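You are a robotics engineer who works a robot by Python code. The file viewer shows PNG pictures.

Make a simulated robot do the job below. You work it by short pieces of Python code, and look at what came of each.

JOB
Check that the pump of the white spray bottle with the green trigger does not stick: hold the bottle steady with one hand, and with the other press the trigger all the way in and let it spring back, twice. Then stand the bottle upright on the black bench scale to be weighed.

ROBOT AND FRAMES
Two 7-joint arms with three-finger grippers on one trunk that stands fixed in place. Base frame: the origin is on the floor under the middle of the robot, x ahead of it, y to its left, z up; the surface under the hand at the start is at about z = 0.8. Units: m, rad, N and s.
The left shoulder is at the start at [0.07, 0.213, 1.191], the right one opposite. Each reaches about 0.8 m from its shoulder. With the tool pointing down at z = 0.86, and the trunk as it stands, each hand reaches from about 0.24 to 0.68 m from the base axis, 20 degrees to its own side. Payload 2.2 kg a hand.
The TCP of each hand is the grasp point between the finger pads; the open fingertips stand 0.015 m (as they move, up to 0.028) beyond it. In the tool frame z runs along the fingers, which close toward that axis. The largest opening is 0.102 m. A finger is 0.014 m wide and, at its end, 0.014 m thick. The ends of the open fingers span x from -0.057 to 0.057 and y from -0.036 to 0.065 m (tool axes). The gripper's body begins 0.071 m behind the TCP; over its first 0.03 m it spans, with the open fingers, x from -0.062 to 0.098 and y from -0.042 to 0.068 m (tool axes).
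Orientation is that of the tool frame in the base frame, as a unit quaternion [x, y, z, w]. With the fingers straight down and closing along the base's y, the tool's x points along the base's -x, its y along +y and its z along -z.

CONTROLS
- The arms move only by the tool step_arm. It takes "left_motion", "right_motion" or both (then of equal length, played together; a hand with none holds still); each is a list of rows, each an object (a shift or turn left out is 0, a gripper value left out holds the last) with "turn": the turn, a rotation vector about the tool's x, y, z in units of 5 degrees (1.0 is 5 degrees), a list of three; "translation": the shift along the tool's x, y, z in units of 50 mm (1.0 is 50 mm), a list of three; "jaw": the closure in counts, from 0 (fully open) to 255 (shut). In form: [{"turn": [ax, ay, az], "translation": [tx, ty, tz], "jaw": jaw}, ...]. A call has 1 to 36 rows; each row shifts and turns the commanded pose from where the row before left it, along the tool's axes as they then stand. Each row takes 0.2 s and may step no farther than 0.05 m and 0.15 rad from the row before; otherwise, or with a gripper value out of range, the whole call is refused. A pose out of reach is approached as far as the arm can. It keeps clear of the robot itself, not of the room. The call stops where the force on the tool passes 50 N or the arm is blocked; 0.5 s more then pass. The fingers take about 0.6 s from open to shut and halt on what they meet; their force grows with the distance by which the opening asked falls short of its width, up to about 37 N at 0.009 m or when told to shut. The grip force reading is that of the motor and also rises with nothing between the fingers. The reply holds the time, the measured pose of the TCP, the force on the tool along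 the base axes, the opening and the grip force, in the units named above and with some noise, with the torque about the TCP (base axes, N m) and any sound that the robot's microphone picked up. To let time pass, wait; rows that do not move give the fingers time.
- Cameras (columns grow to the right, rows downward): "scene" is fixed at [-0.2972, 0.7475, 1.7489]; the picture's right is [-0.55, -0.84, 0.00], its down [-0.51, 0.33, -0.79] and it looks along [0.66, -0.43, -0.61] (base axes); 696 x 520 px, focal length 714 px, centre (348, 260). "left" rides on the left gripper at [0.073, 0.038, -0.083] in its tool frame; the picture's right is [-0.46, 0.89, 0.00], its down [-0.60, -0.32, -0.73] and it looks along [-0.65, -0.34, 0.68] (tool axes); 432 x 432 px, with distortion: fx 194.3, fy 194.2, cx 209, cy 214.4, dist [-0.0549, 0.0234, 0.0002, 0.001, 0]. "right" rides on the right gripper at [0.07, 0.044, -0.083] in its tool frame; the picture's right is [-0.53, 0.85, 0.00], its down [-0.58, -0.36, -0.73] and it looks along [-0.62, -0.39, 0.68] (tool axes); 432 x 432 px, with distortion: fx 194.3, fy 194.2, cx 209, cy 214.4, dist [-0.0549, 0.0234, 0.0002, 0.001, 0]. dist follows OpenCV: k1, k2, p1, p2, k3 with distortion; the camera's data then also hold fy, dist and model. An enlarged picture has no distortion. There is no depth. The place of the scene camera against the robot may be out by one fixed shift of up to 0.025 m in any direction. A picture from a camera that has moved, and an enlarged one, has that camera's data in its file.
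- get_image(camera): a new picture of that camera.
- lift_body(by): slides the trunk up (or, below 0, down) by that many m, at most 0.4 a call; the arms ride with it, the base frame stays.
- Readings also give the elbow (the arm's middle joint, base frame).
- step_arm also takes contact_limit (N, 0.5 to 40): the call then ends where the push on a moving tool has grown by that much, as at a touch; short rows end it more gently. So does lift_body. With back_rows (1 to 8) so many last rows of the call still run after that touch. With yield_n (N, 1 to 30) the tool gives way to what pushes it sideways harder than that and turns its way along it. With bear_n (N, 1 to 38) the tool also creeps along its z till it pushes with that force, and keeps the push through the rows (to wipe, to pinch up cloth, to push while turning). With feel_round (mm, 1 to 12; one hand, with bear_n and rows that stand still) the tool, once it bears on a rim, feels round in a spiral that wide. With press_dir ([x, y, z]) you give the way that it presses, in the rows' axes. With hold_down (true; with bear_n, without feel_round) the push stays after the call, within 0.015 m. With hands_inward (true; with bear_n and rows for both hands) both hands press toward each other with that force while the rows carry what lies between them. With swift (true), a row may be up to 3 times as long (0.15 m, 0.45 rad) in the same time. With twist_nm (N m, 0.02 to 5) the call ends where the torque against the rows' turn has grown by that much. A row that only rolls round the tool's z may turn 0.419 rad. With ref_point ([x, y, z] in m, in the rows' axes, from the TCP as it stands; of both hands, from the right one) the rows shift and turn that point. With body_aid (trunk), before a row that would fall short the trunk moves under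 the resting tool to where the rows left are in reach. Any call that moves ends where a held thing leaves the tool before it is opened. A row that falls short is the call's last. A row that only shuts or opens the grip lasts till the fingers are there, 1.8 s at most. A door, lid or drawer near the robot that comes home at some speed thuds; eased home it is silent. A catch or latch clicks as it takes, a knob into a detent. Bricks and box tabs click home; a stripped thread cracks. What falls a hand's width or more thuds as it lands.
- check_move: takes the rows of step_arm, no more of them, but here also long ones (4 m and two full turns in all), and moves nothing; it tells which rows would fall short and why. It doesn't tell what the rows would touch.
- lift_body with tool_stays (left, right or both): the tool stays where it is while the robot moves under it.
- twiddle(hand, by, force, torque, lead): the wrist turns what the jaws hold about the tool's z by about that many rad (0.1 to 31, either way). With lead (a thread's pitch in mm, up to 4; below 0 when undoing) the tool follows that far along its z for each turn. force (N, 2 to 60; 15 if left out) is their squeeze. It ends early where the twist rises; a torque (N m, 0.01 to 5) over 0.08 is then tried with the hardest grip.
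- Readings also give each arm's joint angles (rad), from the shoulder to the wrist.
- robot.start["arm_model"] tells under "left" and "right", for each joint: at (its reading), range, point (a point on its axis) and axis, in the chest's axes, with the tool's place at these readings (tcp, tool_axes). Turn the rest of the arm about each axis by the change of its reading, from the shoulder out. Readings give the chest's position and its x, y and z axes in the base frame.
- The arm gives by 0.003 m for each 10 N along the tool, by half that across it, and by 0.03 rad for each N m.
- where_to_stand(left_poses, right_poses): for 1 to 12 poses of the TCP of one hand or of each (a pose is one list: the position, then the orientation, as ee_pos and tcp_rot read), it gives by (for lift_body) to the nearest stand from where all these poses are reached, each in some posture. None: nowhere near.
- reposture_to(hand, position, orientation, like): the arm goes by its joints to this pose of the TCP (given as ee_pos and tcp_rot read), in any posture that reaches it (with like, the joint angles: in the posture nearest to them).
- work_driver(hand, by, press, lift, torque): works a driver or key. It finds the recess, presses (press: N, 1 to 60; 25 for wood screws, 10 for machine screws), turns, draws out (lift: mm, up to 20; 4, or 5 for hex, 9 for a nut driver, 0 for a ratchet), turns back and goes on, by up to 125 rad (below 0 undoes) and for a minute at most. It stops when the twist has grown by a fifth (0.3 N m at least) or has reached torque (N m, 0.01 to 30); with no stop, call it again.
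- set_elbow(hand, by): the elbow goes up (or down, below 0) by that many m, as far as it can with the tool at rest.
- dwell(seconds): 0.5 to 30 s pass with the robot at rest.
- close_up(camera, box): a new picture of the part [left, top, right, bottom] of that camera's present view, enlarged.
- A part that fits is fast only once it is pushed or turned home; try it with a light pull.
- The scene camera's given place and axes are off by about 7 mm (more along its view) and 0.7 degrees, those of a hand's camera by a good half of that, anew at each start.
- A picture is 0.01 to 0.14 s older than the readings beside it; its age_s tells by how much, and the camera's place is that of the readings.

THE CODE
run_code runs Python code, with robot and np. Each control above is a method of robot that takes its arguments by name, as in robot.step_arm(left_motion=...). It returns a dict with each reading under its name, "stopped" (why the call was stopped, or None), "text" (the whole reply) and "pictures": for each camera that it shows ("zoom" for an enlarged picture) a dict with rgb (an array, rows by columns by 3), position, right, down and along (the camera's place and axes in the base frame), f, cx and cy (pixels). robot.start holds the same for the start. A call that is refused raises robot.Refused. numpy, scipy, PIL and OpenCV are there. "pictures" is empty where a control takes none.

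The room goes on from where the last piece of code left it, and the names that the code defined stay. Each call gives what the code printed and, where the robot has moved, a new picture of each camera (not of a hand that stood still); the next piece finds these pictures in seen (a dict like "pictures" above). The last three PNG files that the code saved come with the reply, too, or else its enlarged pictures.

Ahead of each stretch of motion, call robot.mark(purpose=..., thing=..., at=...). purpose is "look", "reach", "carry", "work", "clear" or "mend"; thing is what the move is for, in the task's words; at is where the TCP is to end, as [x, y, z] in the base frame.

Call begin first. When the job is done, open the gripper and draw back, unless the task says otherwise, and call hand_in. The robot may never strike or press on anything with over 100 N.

Request:
begin()

```text
The code runs in /workdir/runs/start0.
t: 0.0
left_ee_pos: [0.5015, 0.2758, 1.1482]
left_tcp_rot: [-0.002, 1.0, 0.0, 0.0]
left_contact_force: [0.1, -0.2, 0.2]
left_moment: [0.0, -0.01, 0.04]
left_finger_gap: 0.1001
left_grip_force: 0.0
left_joint angles: [1.766, 0.822, -1.29, 1.475, -1.47, 2.002, -2.445]
left_elbow: [0.2883, 0.4131, 1.2443]
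right_ee_pos: [0.5261, -0.1107, 1.1764]
right_tcp_rot: [0.001, 1.0, 0.0, 0.0]
right_contact_force: [0.4, 0.1, -0.1]
right_moment: [0.01, 0.03, 0.01]
right_finger_gap: 0.0996
right_grip_force: 0.0
right_joint angles: [1.885, 0.372, -1.396, 1.222, -1.381, 1.936, -2.231]
right_elbow: [0.3467, -0.2967, 1.2848]
trunk travel left (down, up): [-0.728, 0.212]
chest position: [0.0004, 0.0011, 1.1916]
chest axes: [[1.0, 0.0, 0.0], [0.0, 1.0, 0.0], [0.0, 0.0, 1.0]]
at 0 s; pictures: scene, right, left
```

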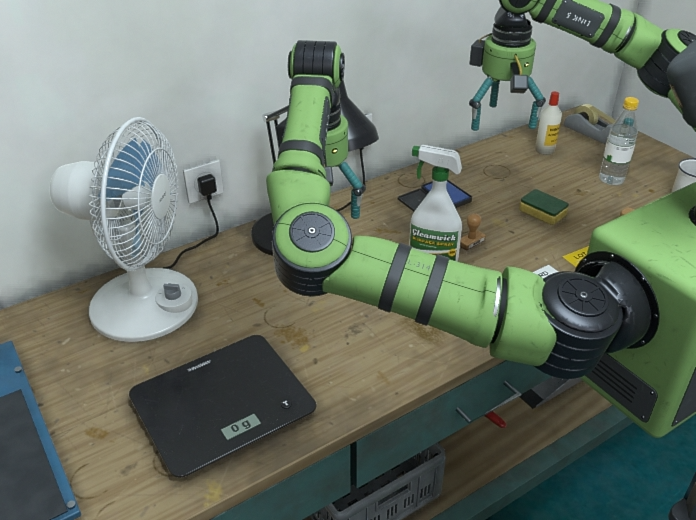

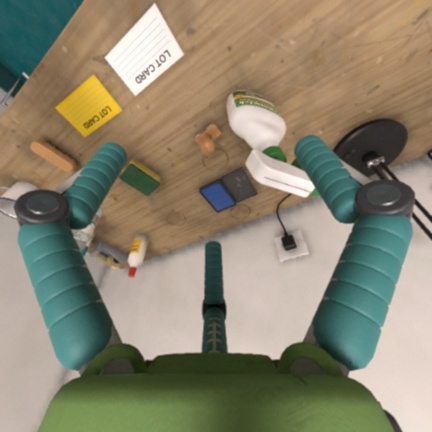

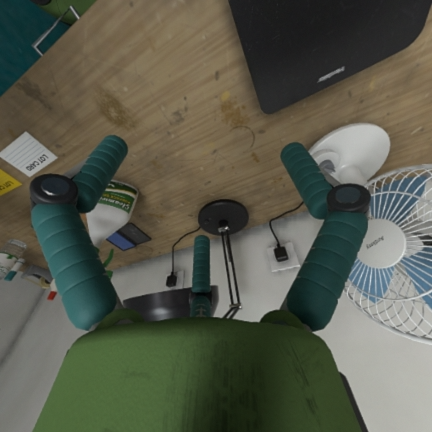

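```python
import json
s=robot.start
print(s.keys())
print(json.dumps(s['arm_model'],default=lambda o: o.tolist()))
for k,p in s['pictures'].items():
    print(k,{a:b for a,b in p.items() if a!='rgb'})
from PIL import Image
z1=robot.close_up(camera='scene',box=[380,130,500,270])
z2=robot.close_up(camera='right',box=[210,80,340,210])
z3=robot.close_up(camera='left',box=[50,160,190,300])
print(z1['text'])
print({a:b for a,b in z1['pictures']['zoom'].items() if a!='rgb'}, z1['pictures']['zoom']['rgb'].shape)
```

```text
dict_keys(['stopped', 'text', 't', 'left_ee_pos', 'left_tcp_rot', 'left_contact_force', 'left_moment', 'left_finger_gap', 'left_grip_force', 'left_joint angles', 'left_elbow', 'right_ee_pos', 'right_tcp_rot', 'right_contact_force', 'right_moment', 'right_finger_gap', 'right_grip_force', 'right_joint angles', 'right_elbow', 'trunk travel left (down, up)', 'chest position', 'chest axes', 'pictures', 'arm_model'])
{"left": {"at": [1.7661, 0.82153, -1.2905, 1.47411, -1.46869, 2.00259, -2.44573], "range": [[-1.15192, 2.96706], [-0.40143, 2.56563], [-2.56563, 2.56563], [0.03491, 2.51327], [-2.86234, 2.86234], [-2.00713, 2.00713], [-3.00197, 3.00197]], "point": [[0.07, 0.1462, 0.0], [0.07, 0.2133, 0.0], [0.1305, 0.2795, 0.012], [0.2898, 0.4153, 0.0516], [0.3694, 0.3863, 0.0916], [0.5015, 0.2763, 0.1709], [0.5015, 0.2763, 0.1159]], "axis": [[0.0, -1.0, 0.0], [-0.1941, 0.0, 0.981], [-0.6682, -0.7321, -0.1322], [0.3852, -0.1884, -0.9034], [-0.698, 0.5808, -0.4188], [0.6397, 0.7686, -0.0003], [-0.0001, 0.0004, 1.0]], "slides": [false, false, false, false, false, false, false], "tcp": [0.5015, 0.2762, -0.0426], "tool_axes": [[-1.0, -0.0018, -0.0001], [-0.0018, 1.0, -0.0004], [0.0001, -0.0004, -1.0]]}, "right": {"at": [1.88461, 0.37123, -1.39696, 1.22173, -1.3809, 1.93522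, -2.23018], "range": [[-1.15192, 2.96706], [-0.40143, 2.56563], [-2.56563, 2.56563], [0.03491, 2.51327], [-2.86234, 2.86234], [-2.00713, 2.00713], [-3.00197, 3.00197]], "point": [[0.07, -0.1462, 0.0], [0.07, -0.2133, 0.0], [0.1502, -0.2461, 0.026], [0.3456, -0.2963, 0.0946], [0.4177, -0.2493, 0.1315], [0.5261, -0.1096, 0.199], [0.5261, -0.1095, 0.144]], "axis": [[0.0, -1.0, 0.0], [0.3086, 0.0, -0.9512], [0.8864, -0.3627, 0.2876], [-0.3636, -0.1611, 0.9175], [0.5724, 0.7384, 0.3565], [-0.7903, 0.6127, 0.0], [0.0, 0.0001, -1.0]], "slides": [false, false, false, false, false, false, false], "tcp": [0.5261, -0.1095, -0.0145], "tool_axes": [[-1.0, 0.0, 0.0], [0.0, 1.0, 0.0001], [0.0, 0.0001, -1.0]]}}
scene {'position': array([-0.2972,  0.7475,  1.7489]), 'right': array([-0.5451, -0.8384,  0.    ]), 'down': array([-0.5115,  0.3326, -0.7923]), 'along': array([ 0.6643, -0.4319, -0.6101]), 'f': 714.3, 'cx': 348.0, 'cy': 260.0, 'age_s': 0.094}
right {'position': array([ 0.4547, -0.0655,  1.2588]), 'right': array([ 5.350e-01,  8.449e-01, -1.000e-04]), 'down': array([ 0.5766, -0.365 ,  0.731 ]), 'along': array([ 0.6175, -0.3911, -0.6825]), 'f': 194.3, 'cx': 209.0, 'cy': 214.4, 'fy': 194.2, 'dist': array([-0.0549,  0.0234,  0.0002,  0.001 ,  0.    ]), 'model': 'radial', 'age_s': 0.086}
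left {'position': array([0.4295, 0.3129, 1.2298]), 'right': array([ 0.4639,  0.8859, -0.0022]), 'down': array([ 0.6041, -0.3146,  0.7322]), 'along': array([ 0.6479, -0.3411, -0.6811]), 'f': 194.3, 'cx': 209.0, 'cy': 214.4, 'fy': 194.2, 'dist': array([-0.0549,  0.0234,  0.0002,  0.001 ,  0.    ]), 'model': 'radial', 'age_s': 0.103}
3.71 times; it has an f, cx and cy of its own
{'position': array([-0.2972,  0.7475,  1.7489]), 'right': array([-0.5451, -0.8384,  0.    ]), 'down': array([-0.5115,  0.3326, -0.7923]), 'along': array([ 0.6643, -0.4319, -0.6101]), 'f': 2653.3, 'cx': 6.3, 'cy': 482.9, 'age_s': 0.094} (520, 696, 3)
at 0 s; pictures: 002_zoom.png, 003_zoom.png, 004_zoom.png
```

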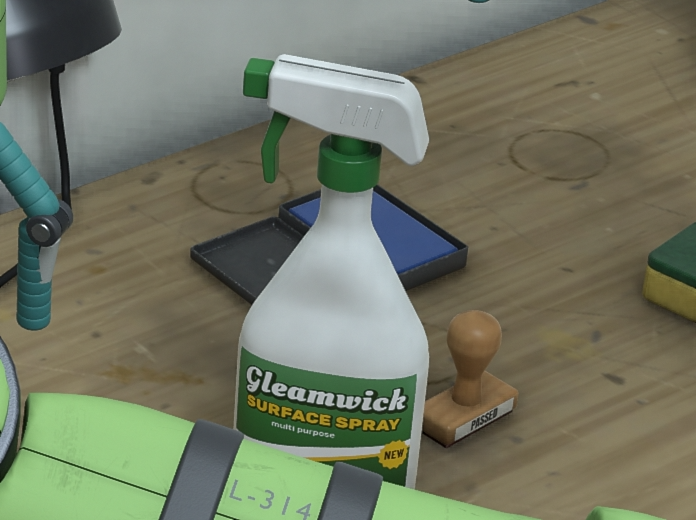

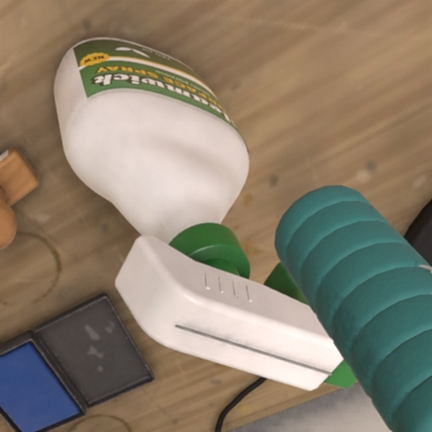

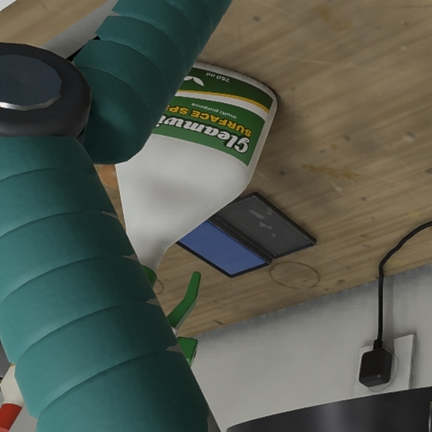

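```python
import cv2
from scipy.spatial.transform import Rotation as Rot
np.set_printoptions(precision=4,suppress=True)
def ray(p,u,v):
    if 'dist' in p and p.get('dist') is not None:
        K=np.array([[p['f'],0,p['cx']],[0,p.get('fy',p['f']),p['cy']],[0,0,1]])
        x,y=cv2.undistortPoints(np.array([[[u,v]]],float),K,np.array(p['dist']))[0,0]
    else:
        x=(u-p['cx'])/p['f'];y=(v-p['cy'])/p['f']
    d=np.array(p['along'])+x*np.array(p['right'])+y*np.array(p['down'])
    return np.array(p['position']),d/np.linalg.norm(d)
def tri(*obs):
    A=np.zeros((3,3));b=np.zeros(3);rs=[]
    for p,u,v in obs:
        o,d=ray(p,u,v);M=np.eye(3)-np.outer(d,d);A+=M;b+=M@o;rs.append((o,M))
    x=np.linalg.solve(A,b)
    return x,[round(float(np.linalg.norm(M@(x-o))),4) for o,M in rs]
def onz(p,u,v,z):
    o,d=ray(p,u,v);return o+d*(z-o[2])/d[2]
def proj(p,X):
    X=np.atleast_2d(X)-np.array(p['position'])
    c=np.stack([X@np.array(p['right']),X@np.array(p['down']),X@np.array(p['along'])],1)
    K=np.array([[p['f'],0,p['cx']],[0,p.get('fy',p['f']),p['cy']],[0,0,1]])
    d=np.array(p['dist']) if p.get('dist') is not None else np.zeros(5)
    return cv2.projectPoints(c,np.zeros(3),np.zeros(3),K,d)[0][:,0]
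S0=s['pictures']['scene'];R0=s['pictures']['right'];L0=s['pictures']['left']
Z1=z1['pictures']['zoom'];Z2=z2['pictures']['zoom'];Z3=z3['pictures']['zoom']
print('groove back',tri((Z1,405,83),(Z2,176,326)))
print('groove front',tri((Z1,279,60),(Z2,331,375)))
print('trigger tip',tri((Z1,270,181),(Z3,197,273)))
print('NEW',tri((Z1,394,455),(Z2,95,59)))
print('label top R',tri((Z1,416,375),(Z2,87,97)))
print('label top L',tri((Z1,241,347),(Z3,248,166)))
print('pad corner',tri((Z1,191,250),(Z2,153,378),(Z3,316,241)))
print('ring',tri((Z1,241,186),(Z3,294,275)))
print('ribs',tri((Z1,345,113),(Z2,249,293)),tri((Z1,379,119),(Z2,207,281)))
print('scale corner',tri((S0,261,334),(L0,266,113)))
for n,uv in dict(a=(128,390),b=(261,333),c=(319,405),d=(175,478)).items(): print(n,onz(S0,*uv,0.825))
z4=robot.close_up(camera='scene',box=[110,320,330,490])
z5=robot.close_up(camera='scene',box=[400,135,480,195])
z6=robot.close_up(camera='scene',box=[230,30,430,270])
```

```text
groove back (array([ 0.601 , -0.0824,  1.0787]), [0.0017, 0.0017])
groove front (array([ 0.6537, -0.0412,  1.0795]), [0.002, 0.002])
trigger tip (array([ 0.6438, -0.0315,  1.0117]), [0.0043, 0.0043])
NEW (array([ 0.5755, -0.0773,  0.8591]), [0.0003, 0.0003])
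label top R (array([ 0.5737, -0.0863,  0.9109]), [0.0005, 0.0005])
label top L (array([ 0.6365, -0.0121,  0.9194]), [0.0017, 0.0017])
pad corner (array([ 0.851 , -0.1457,  0.8171]), [0.0058, 0.002, 0.0072])
ring (array([ 0.8667, -0.1917,  0.8417]), [0.005, 0.005])
ribs (array([ 0.6149, -0.056 ,  1.0623]), [0.0021, 0.0021]) (array([ 0.6015, -0.0674,  1.062 ]), [0.0017, 0.0017])
scale corner (array([0.6101, 0.3494, 0.8194]), [0.0028, 0.0028])
a [0.6081 0.6089 0.825 ]
b [0.6098 0.3521 0.825 ]
c [0.401  0.3516 0.825 ]
d [0.3971 0.6094 0.825 ]
at 0 s; pictures: 005_zoom.png, 006_zoom.png, 007_zoom.png
```

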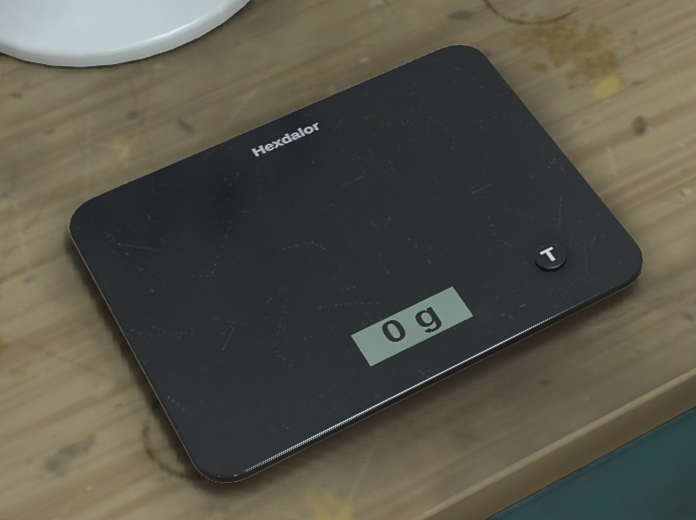

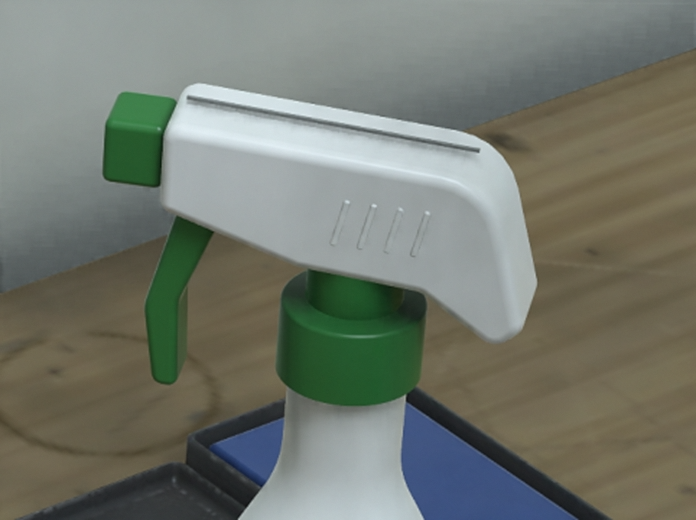

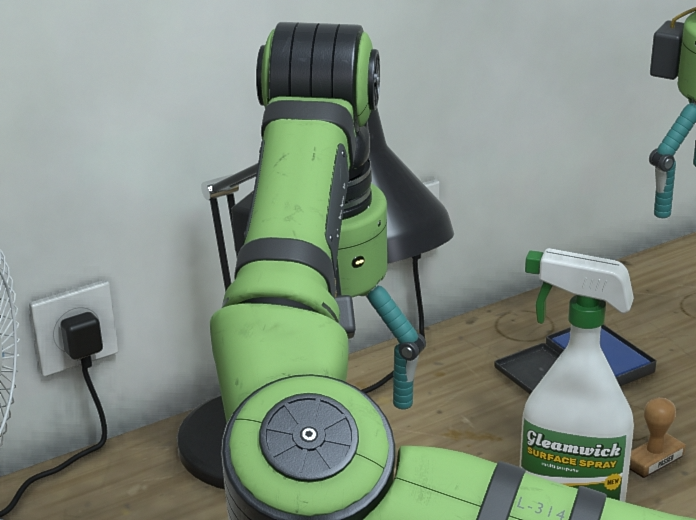

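```python
Z4=z4['pictures']['zoom'];Z5=z5['pictures']['zoom'];Z6=z6['pictures']['zoom']
def zoom(cam,box):
    return robot.close_up(camera=cam,box=box)['pictures']['zoom']
Z7=zoom('scene',[440,10,580,140])
Z8=zoom('left',[100,180,260,340])
Z9=zoom('right',[300,90,432,250])
def frame(zdir,ydir):
    z=np.array(zdir,float);z/=np.linalg.norm(z);y=np.array(ydir,float);y-=z*(y@z);y/=np.linalg.norm(y)
    return np.stack([np.cross(y,z),y,z],1)
def pose(p,R): return [float(a) for a in p]+[float(a) for a in Rot.from_matrix(R).as_quat()]
for yaw in (50,65,80):
    a=np.radians(yaw);d=np.array([np.cos(a),np.sin(a),0]);n=np.array([-np.sin(a),np.cos(a),0])
    for p in ([0.5,0.46,0.9],[0.49,0.41,0.9]):
        print(yaw,p,robot.where_to_stand(right_poses=[pose(p,frame(d,-n))])['text'])
print('lamp base',tri((R0,372,148),(L0,223,216)))
print('stamp knob',tri((Z1,474,335),(R0,207,146)))
print('card',tri((R0,183,54),(L0,58,157)),tri((R0,155,3),(L0,26,131)))
print('edge',onz(S0,215,517,0.8),onz(S0,480,362,0.8),onz(R0,30,75,0.8),onz(R0,82,2,0.8),onz(L0,2,95,0.8),onz(L0,95,2,0.8))
```

```text
50 [0.5, 0.46, 0.9] by: None
50 [0.49, 0.41, 0.9] by: None
65 [0.5, 0.46, 0.9] by: None
65 [0.49, 0.41, 0.9] by: None
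80 [0.5, 0.46, 0.9] by: None
80 [0.49, 0.41, 0.9] by: None
lamp base (array([0.8466, 0.1452, 0.8286]), [0.0066, 0.0066])
stamp knob (array([ 0.6208, -0.1744,  0.8773]), [0.0012, 0.0012])
card (array([ 0.4728, -0.1339,  0.8077]), [0.0003, 0.0003]) (array([ 0.399 , -0.1324,  0.8101]), [0.0003, 0.0003])
edge [0.3195 0.582  0.8   ] [0.3464 0.0399 0.8   ] [ 0.3346 -0.4123  0.8   ] [ 0.3354 -0.2332  0.8   ] [ 0.3372 -0.1068  0.8   ] [0.3399 0.1634 0.8   ]
at 0 s; pictures: scene, 008_zoom.png, 009_zoom.png, 010_zoom.png
```

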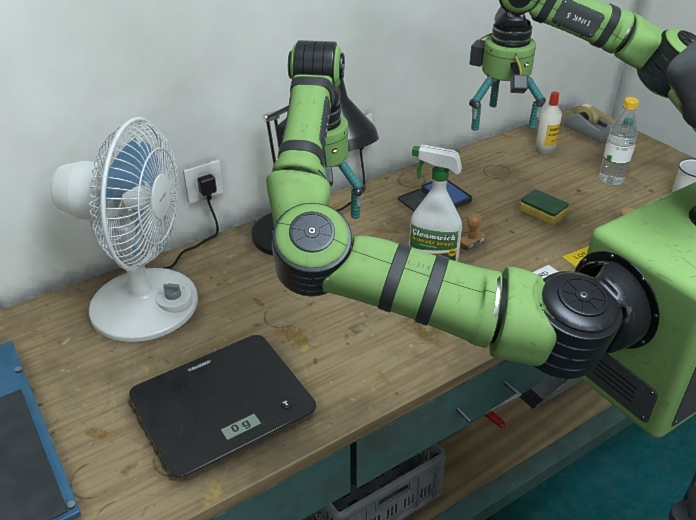

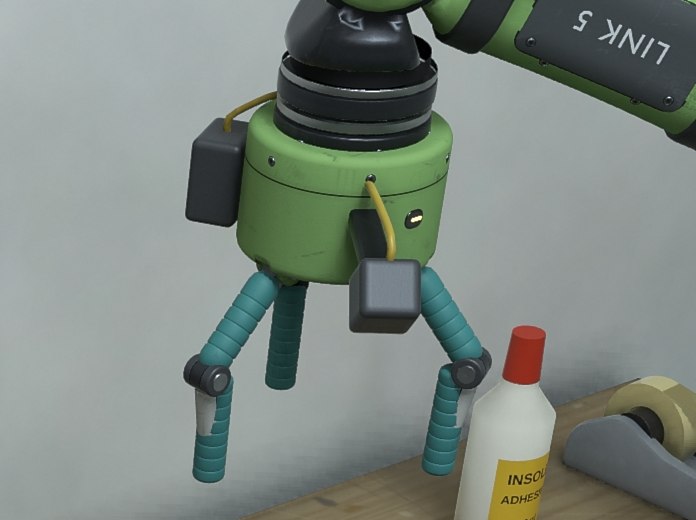

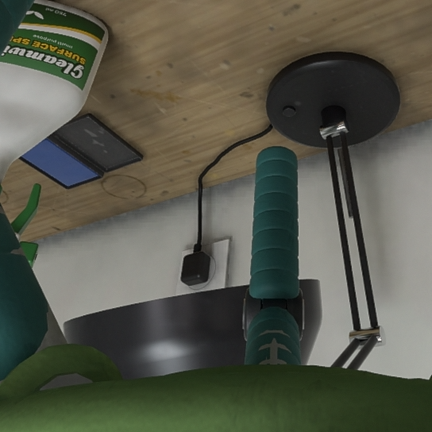

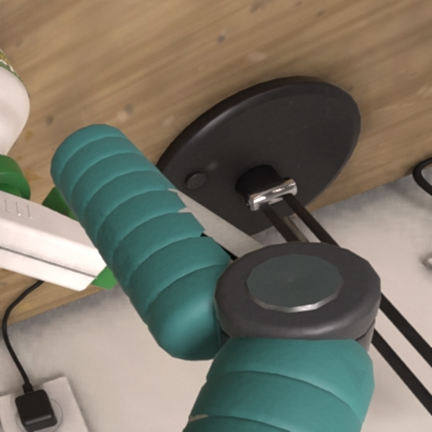

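```python
from scipy.optimize import least_squares
def circ(c,r,n=360,tilt=(0,0)):
    t=np.linspace(0,2*np.pi,n);P=np.stack([r*np.cos(t),r*np.sin(t),0*t],1)
    return np.array(c)+Rot.from_rotvec([tilt[0],tilt[1],0]).apply(P)
def dmin(p,P,uv):
    q=proj(p,P);return np.min(np.linalg.norm(q-np.array(uv),axis=1))/p['f']*np.linalg.norm(P.mean(0)-p['position'])
obs=[(Z8,(64,323)),(Z8,(100,311)),(Z8,(170,295)),(Z8,(240,284)),(Z8,(319,280)),(Z6,(453,232)),(Z6,(440,249)),(Z6,(415,258)),(Z6,(390,262))]
def f(x):
    P=circ(x[:3],x[3],2000,x[4:6]);q=proj(Z8,P);q6=proj(Z6,P)
    return [dmin(p,P,uv) for p,uv in obs]+[(q[:,0].min()-64)/1800,(q[:,0].max()-320)/1800,(q6[:,0].max()-454)/1200,x[4]*.003,x[5]*.003]
r=least_squares(f,[0.65,0.15,1.15,0.07,0,0],diff_step=1e-3);print('lamp',r.x,r.fun)
# finger check
def Rq(q): return Rot.from_quat(q).as_matrix()
def tips(p,R,rad=0.057,z=0.015):
    return np.array([np.array(p)+R@np.array([rad*np.cos(a),rad*np.sin(a),z]) for a in np.radians([90,210,330])])
print(proj(Z7,tips(s['right_ee_pos'],Rq(s['right_tcp_rot']))))
print(proj(R0,tips(s['right_ee_pos'],Rq(s['right_tcp_rot']))))
print(proj(L0,tips(s['left_ee_pos'],Rq(s['left_tcp_rot']))))
print(proj(Z6,tips(s['left_ee_pos'],Rq(s['left_tcp_rot']))))
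Image.fromarray(Z2['rgb']).resize((1296,1296),Image.LANCZOS).save('a.png')
Image.fromarray(Z3['rgb']).resize((1296,1296),Image.LANCZOS).save('b.png')
```

```text
lamp [ 0.6677  0.1272  1.1201  0.0693 -0.039   0.3803] [ 0.0056  0.0045  0.0036  0.0016  0.0004  0.0008  0.0041  0.0049  0.0079
  0.0029 -0.0002  0.0058 -0.0001  0.0011]
[[208.8963 492.7111]
 [279.291  403.4561]
 [431.7009 487.3371]]
[[296.2251 152.5185]
 [211.558  243.3326]
 [120.433  158.7842]]
[[301.8261 153.4341]
 [207.4047 241.4171]
 [120.915  147.1393]]
[[262.1166 414.8249]
 [329.1949 347.7899]
 [402.6348 410.2959]]
at 0 s; pictures: a.png, b.png
```

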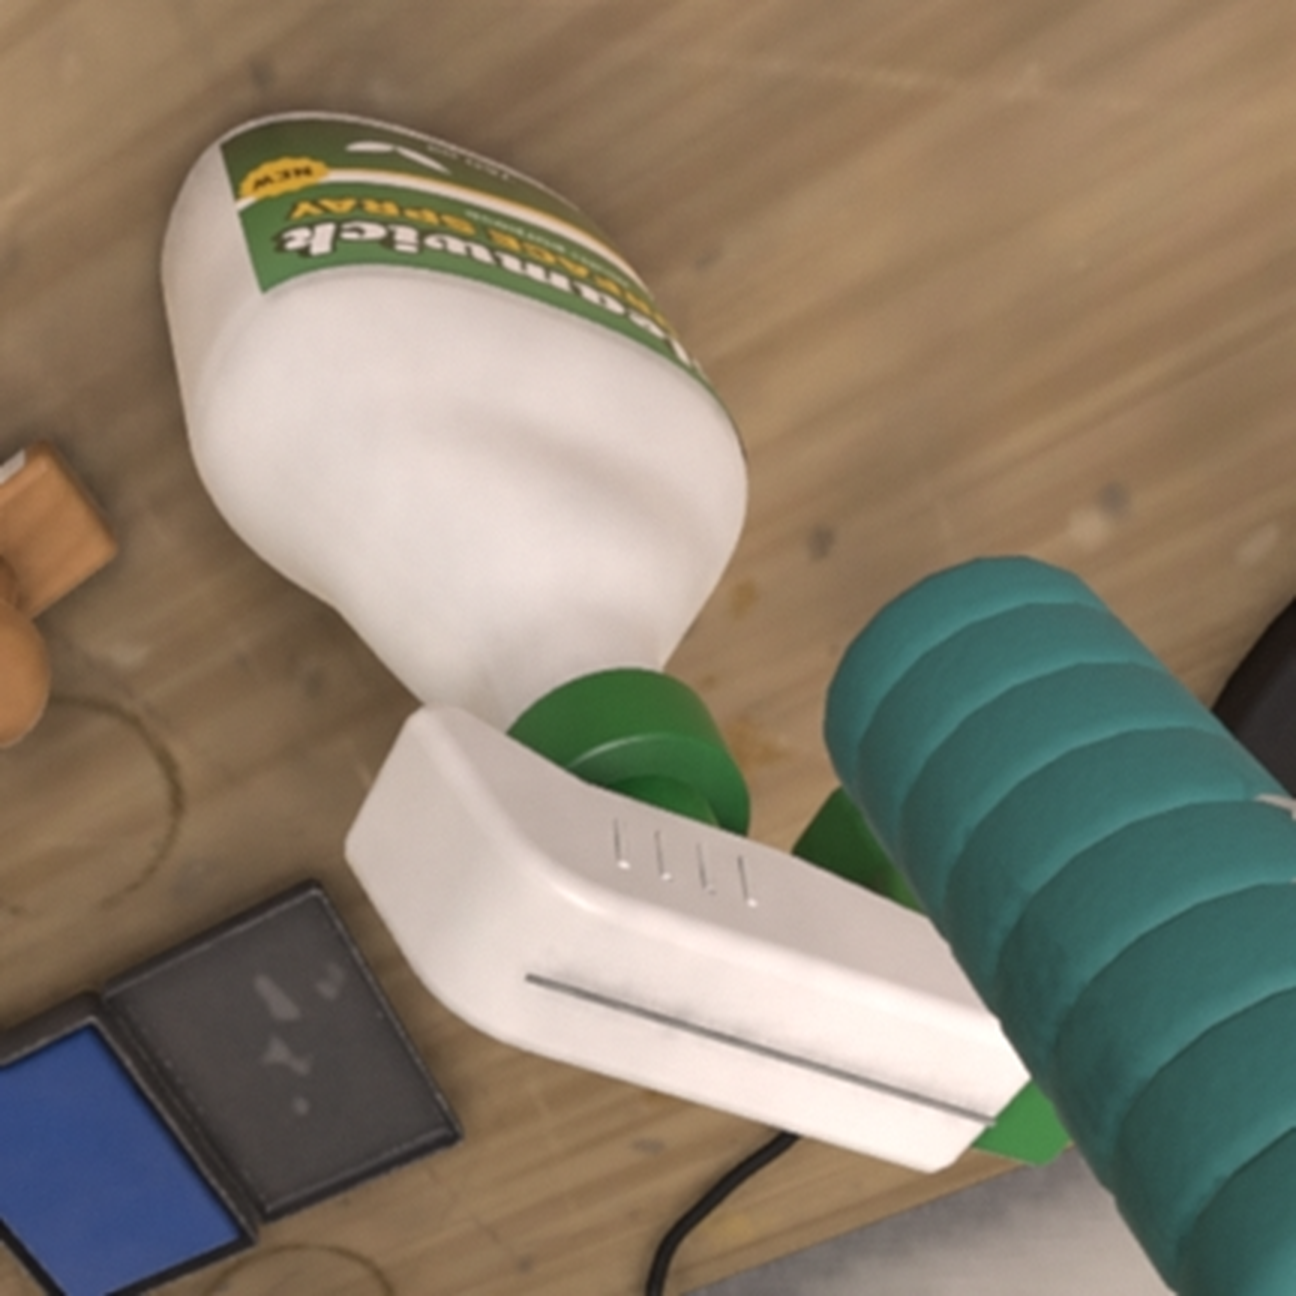

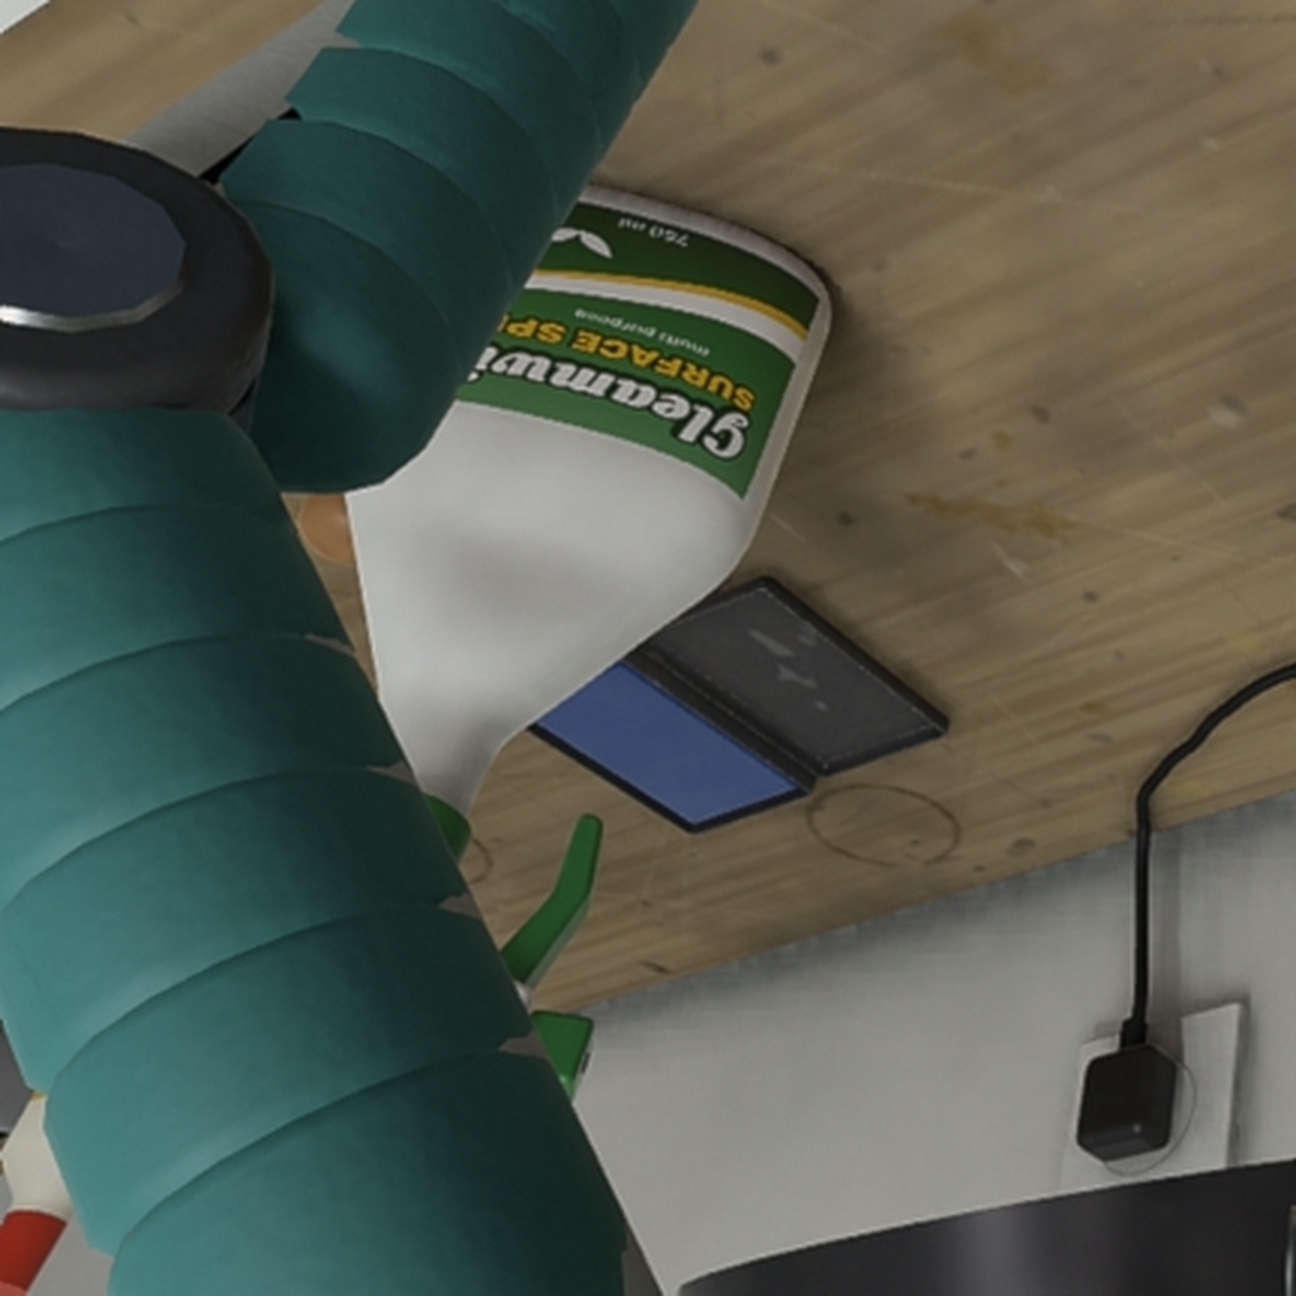

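```python
FZ={}
for cam,boxes in dict(right=[[280,120,390,230],[180,230,250,300],[45,125,155,235]],left=[[265,125,375,235],[167,225,237,295],[50,120,160,230]]).items():
    FZ[cam]=[zoom(cam,b) for b in boxes]
im=np.vstack([np.hstack([p['rgb'] for p in FZ[c]]) for c in ('right','left')])
Image.fromarray(im).save('a.png')
```

```text
at 0 s; pictures: a.png
```

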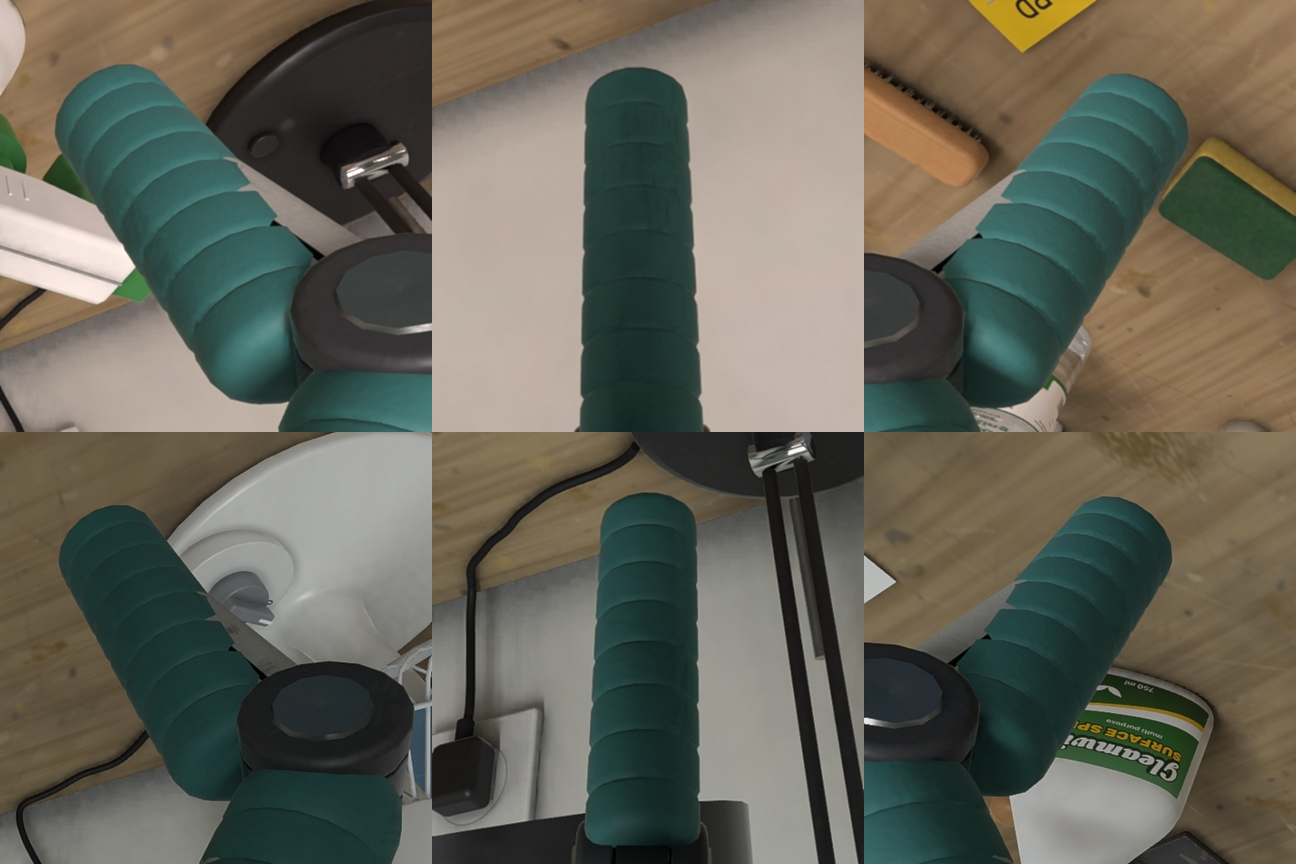

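```python
def tiles(cam,boxes): return [zoom(cam,b) for b in boxes]
TR=tiles('right',[[x,y,x+144,y+144] for x in (0,96,192,288) for y in (0,120)])
TL=tiles('left',[[x,y,x+144,y+144] for x in (0,96,192,288) for y in (0,120)])
TS=tiles('scene',[[x,y,x+232,y+173] for x in (0,232,464) for y in (100,270,347)])
X0,Y0=1.05,0.75
gx,gy=np.meshgrid(X0-np.arange(750)*.001,Y0-np.arange(1300)*.001,indexing='ij')
def ortho(T,z):
    out=np.zeros(gx.shape+(3,),np.uint8);P=np.stack([gx,gy,gx*0+z],-1)
    for p in T:
        Q=P-p['position'];w=Q@p['along'];u=(Q@p['right']/w*p['f']+p['cx']).astype('f4');v=(Q@p['down']/w*p['f']+p['cy']).astype('f4')
        h,wd=p['rgb'].shape[:2];m=(w>0)&(u>=0)&(u<wd-1)&(v>=0)&(v<h-1)
        out[m]=cv2.remap(p['rgb'],u,v,cv2.INTER_LINEAR)[m]
    return out
OR_,OL_,OS_=[ortho(T,0.805) for T in (TR,TL,TS)]
Image.fromarray(OR_).save('a.png');Image.fromarray(OL_).save('b.png');Image.fromarray(OS_).save('c.png')
```

```text
at 0 s; pictures: a.png, b.png, c.png
```

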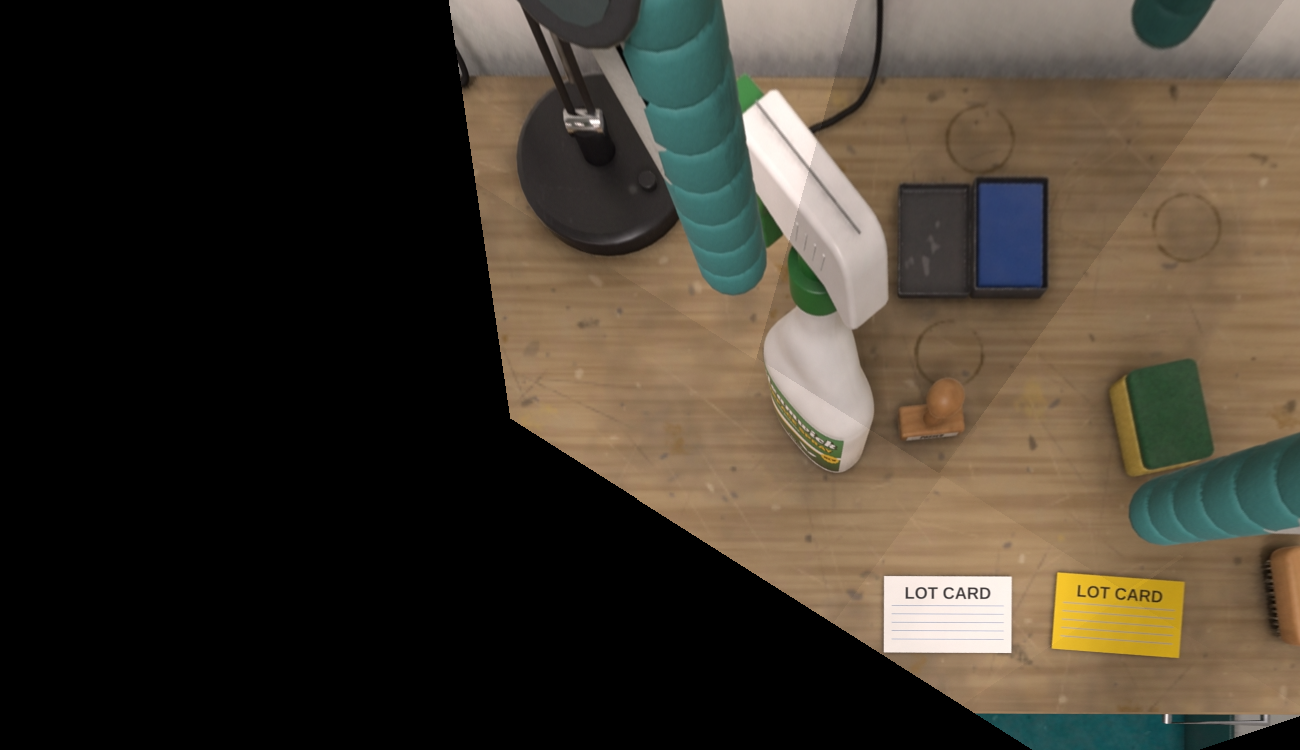

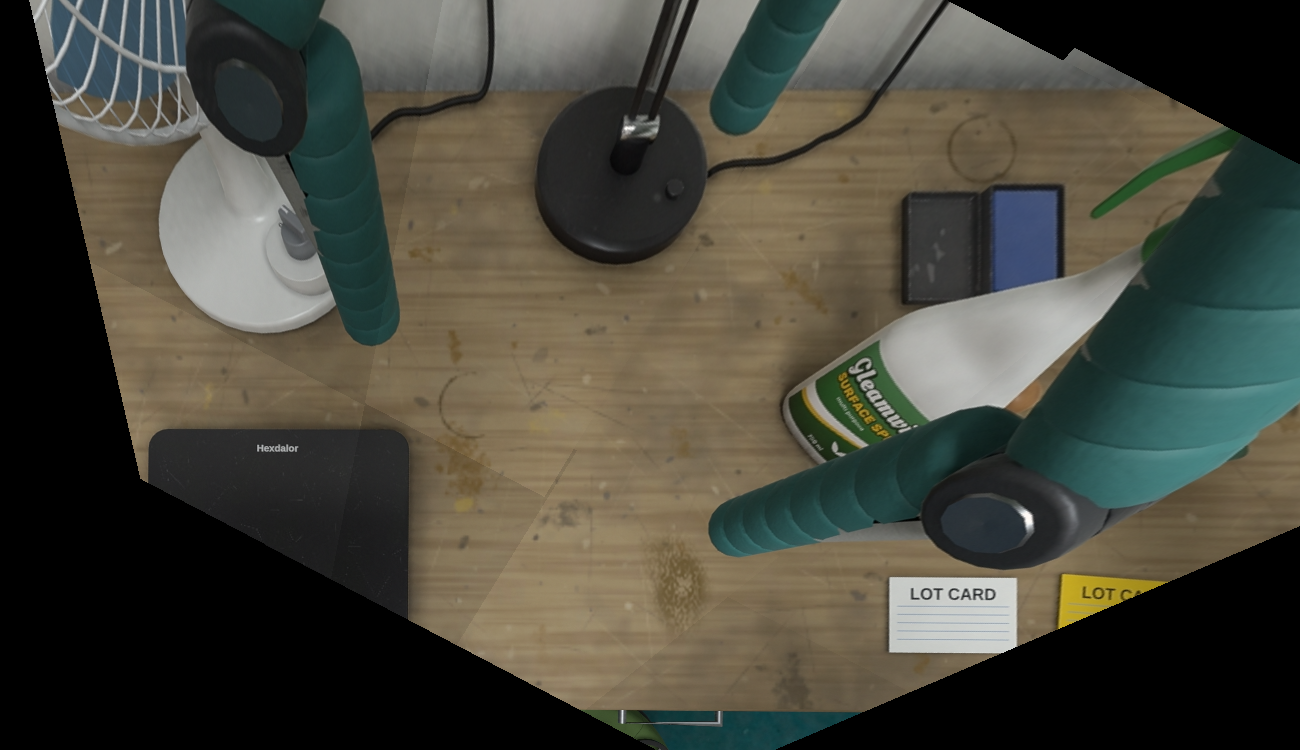

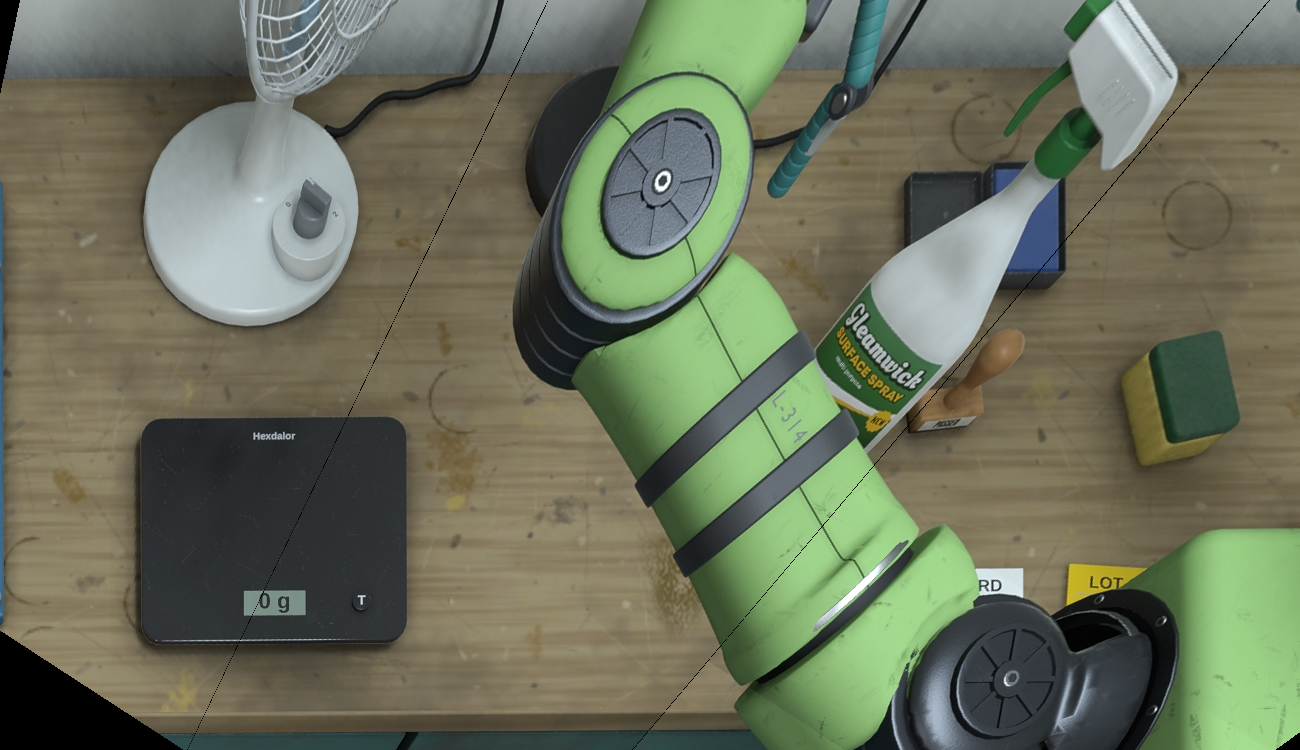

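```python
from scipy.spatial import ConvexHull
def hp(im):
    g=cv2.cvtColor(im,cv2.COLOR_RGB2GRAY).astype('f4');return cv2.GaussianBlur(g,(0,0),1.3)-cv2.GaussianBlur(g,(0,0),8)
O={'R':hp(OR_),'L':hp(OL_),'S':hp(OS_)};C0={'R':R0,'L':L0,'S':S0}
def match(a,pa,b,pb,h=14,w=7):
    t=O[a][pa[1]-h:pa[1]+h+1,pa[0]-h:pa[0]+h+1];I=O[b][pb[1]-h-w:pb[1]+h+w+1,pb[0]-h-w:pb[0]+h+w+1]
    r=cv2.matchTemplate(I,t,cv2.TM_CCOEFF_NORMED);r2=cv2.resize(r,None,fx=5,fy=5,interpolation=cv2.INTER_CUBIC);_,m,_,l=cv2.minMaxLoc(r2)
    return (pb[0]-w+(l[0]-2)/5,pb[1]-w+(l[1]-2)/5),m
seeds=[dict(R=(1011,576),L=(1017,578),S=(1023,569)),dict(R=(884,576),L=(889,577)),dict(R=(884,652),L=(889,652)),dict(R=(1058,573),L=(1063,574),S=(1069,564)),
dict(R=(936,95),L=(938,107),S=(941,88)),dict(R=(587,323),L=(594,330)),dict(R=(612,412),L=(618,417)),dict(R=(1032,442),S=(1043,432)),dict(R=(1174,92),S=(1182,82)),
dict(R=(1187,260),S=(1197,248)),dict(L=(463,504),S=(455,502)),dict(L=(463,542),S=(456,541)),dict(L=(567,513),S=(564,510)),dict(L=(455,346),S=(445,338)),dict(L=(113,247),S=(87,240)),dict(L=(420,253),S=(409,243)),dict(L=(812,297),S=(815,286)),dict(L=(760,233),S=(760,221)),dict(R=(554,226+2),L=(0,0)),dict(R=(949,130),L=(951,140),S=(954,122)),dict(L=(683,586),S=(683,586))]
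seeds=[d for d in seeds if d.get('L')!=(0,0)][:-1]
tabobs=[]
for d in seeds:
    ks=list(d);o={ks[0]:d[ks[0]]}
    for k in ks[1:]:
        p,m=match(ks[0],d[ks[0]],k,d[k],h=11)
        if m>.6:o[k]=p
    if len(o)>1: tabobs.append({k:np.array([X0-v[1]*.001,Y0-v[0]*.001,.805]) for k,v in o.items()})
print(len(tabobs))
def corr(p,c):
    A=np.stack([p['right'],p['down'],p['along']],1);q=dict(p);q['position']=p['position']+A@c[:3];B=A@Rot.from_rotvec(c[3:6]).as_matrix()
    q['right'],q['down'],q['along']=B.T;return q
def outline(p):
    im=cv2.GaussianBlur(p['rgb'],(0,0),1).astype(float);m=((im[...,1]>im[...,0]*1.2)&(im[...,2]>im[...,0]*1.2)&(im[...,2]>im[...,1]*.8)).astype('u1')
    m=cv2.morphologyEx(m,cv2.MORPH_OPEN,np.ones((5,5)))
    c=max(cv2.findContours(m,cv2.RETR_EXTERNAL,cv2.CHAIN_APPROX_NONE)[0],key=len)[:,0]
    return c
FO={c:[outline(p) for p in FZ[c]] for c in FZ}
for c in FO:
    for i in range(3):
        o=FO[c][i];FO[c][i]=o[o[:,1]<(330 if i==1 else 145)][::8]
def hulld(q,pts):
    E=ConvexHull(q).equations;return (pts@E[:,:2].T+E[:,2]).max(1)
def fingerpts(p,R,i,rad,fr,zt,fr2,rad2):
    a=np.radians([90,210,330][i]);e=np.array([np.cos(a),np.sin(a),0]);out=[]
    for z,r_,ra in ((zt,fr*.88,rad),(zt-.003,fr,rad),(zt-.035,fr2,rad2)):
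        out.append(circ(e*ra+[0,0,z],r_,40))
    return np.vstack(out)@R.T+p
def res(x):
    cs=dict(R=x[:6],L=x[6:12],S=x[12:18]);zt=x[18];r=[]
    for o in tabobs:
        P=[onz(corr(C0[k],cs[k]),*proj(C0[k],v)[0],zt) for k,v in o.items()];m=np.mean(P,0)
        for p in P:r+=list((p-m)[:2]/.0007)
    for c,k in (('right','R'),('left','L')):
        for i in range(3):
            p=corr(FZ[c][i],cs[k]);q=proj(p,fingerpts(np.array(s[c+'_ee_pos']),Rq(s[c+'_tcp_rot']),i,*x[19:24]))
            r+=list(hulld(q,FO[c][i])/3)
    q=proj(corr(Z7,cs['S']),tips(s['right_ee_pos'],Rq(s['right_tcp_rot']),x[19],x[21]));r+=list((q-[(209,474),(280,382),(438,467)]).ravel()/3)
    q=proj(corr(Z1,cs['S']),tips(s['left_ee_pos'],Rq(s['left_tcp_rot']),x[19],x[21]))[2];r+=list((q-(34,322))/3)
    for k,(a,b) in dict(R=(.0025,.005),L=(.0025,.005),S=(.012,.008)).items(): r+=list(cs[k][:3]/a)+list(cs[k][3:]/b)
    r+=[(x[19]-.057)/.001,(x[20]-.007)/.0005,(x[21]-.015)/.001,(x[22]-.0075)/.001,(x[23]-x[19])/.002]
    return np.array(r)
x0=np.r_[np.zeros(18),.805,.057,.007,.015,.0075,.057]
r=least_squares(lambda y:res(y-1),x0+1,diff_step=1e-5,loss='soft_l1');xb=r.x-1
print(xb[:6],xb[6:12],xb[12:18],xb[18:],np.sqrt(np.mean(r.fun**2)));print(r.fun[:86].round(1));print(r.fun[-31:].round(1))
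CAL=dict(right=xb[:6],left=xb[6:12],scene=xb[12:18])
cS=lambda p:corr(p,CAL['scene']);cR=lambda p:corr(p,CAL['right']);cL=lambda p:corr(p,CAL['left'])
gb=tri((cS(Z5),479,150),(cR(Z2),175.5,325.5));gf=tri((cS(Z5),188,98),(cR(Z2),331,374));print(gb,gf,np.degrees(np.arctan2(*(gf[0]-gb[0])[1::-1])))
print('trigger tip',tri((cS(Z5),165,381),(cL(Z3),197,273)))
print('label top R',tri((cS(Z1),416,375),(cR(Z2),87,97)))
print('label top L',tri((cS(Z1),241,347),(cL(Z3),248,166)))
print('ribs',tri((cS(Z5),347,201),(cR(Z2),250.5,301)),tri((cS(Z5),429,212),(cR(Z2),207.5,288)))
```

```text
19
[-0.0019  0.0004  0.0086  0.0037  0.0057 -0.0007] [ 0.0027  0.0019 -0.0043  0.0003  0.0129  0.0031] [ 0.0033 -0.0008  0.0137 -0.0042 -0.0025  0.0074] [0.7996 0.0576 0.0067 0.0152 0.0065 0.0584] 0.5050159843274843
[-0.4  0.7 -0.3 -0.2  0.7 -0.5 -0.3  0.4  0.3 -0.4 -0.9  0.6  0.9 -0.6
 -0.6  0.5 -0.3 -0.2  1.  -0.3  0.2 -0.4  0.   0.5 -0.2 -0.1  0.3  0.
 -0.3 -0.   0.2 -0.4 -0.2  0.4  0.8 -0.5 -0.8  0.5 -0.4  0.2  0.4 -0.2
  0.4 -0.1 -0.4  0.1  0.1 -0.1 -0.1  0.1  0.1  0.  -0.1 -0.   0.3 -0.1
 -0.3  0.1 -0.  -0.2  0.   0.2 -0.5 -0.2  0.5  0.2 -0.1 -0.2  0.1  0.2
  0.1  0.1 -0.1 -0.1  0.3  0.5 -0.3 -0.5  0.1 -0.7  0.   0.5 -0.2  0.2
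  0.5  0.1]
[ 0.3 -0.3  0.5 -0.1 -0.  -0.3 -0.6 -0.2 -0.8  0.2  3.4  0.7  1.1 -0.1
  1.1  0.8 -1.7  0.1  2.6  0.6  0.3 -0.1  1.1 -0.5 -0.3  0.9  0.6 -0.6
  0.2 -1.   0.4]
(array([ 0.6091, -0.0873,  1.0651]), [0.0001, 0.0001]) (array([ 0.6589, -0.0445,  1.069 ]), [0.0006, 0.0006]) 40.73136568983535
trigger tip (array([ 0.6568, -0.0416,  0.9975]), [0.0003, 0.0003])
label top R (array([ 0.5803, -0.09  ,  0.8967]), [0.0001, 0.0001])
label top L (array([ 0.6564, -0.0282,  0.8952]), [0.0001, 0.0001])
ribs (array([ 0.6212, -0.0607,  1.0551]), [0.0003, 0.0003]) (array([ 0.6072, -0.0724,  1.0552]), [0.0002, 0.0002])
at 0 s; pictures: none, as the robot has not moved
```

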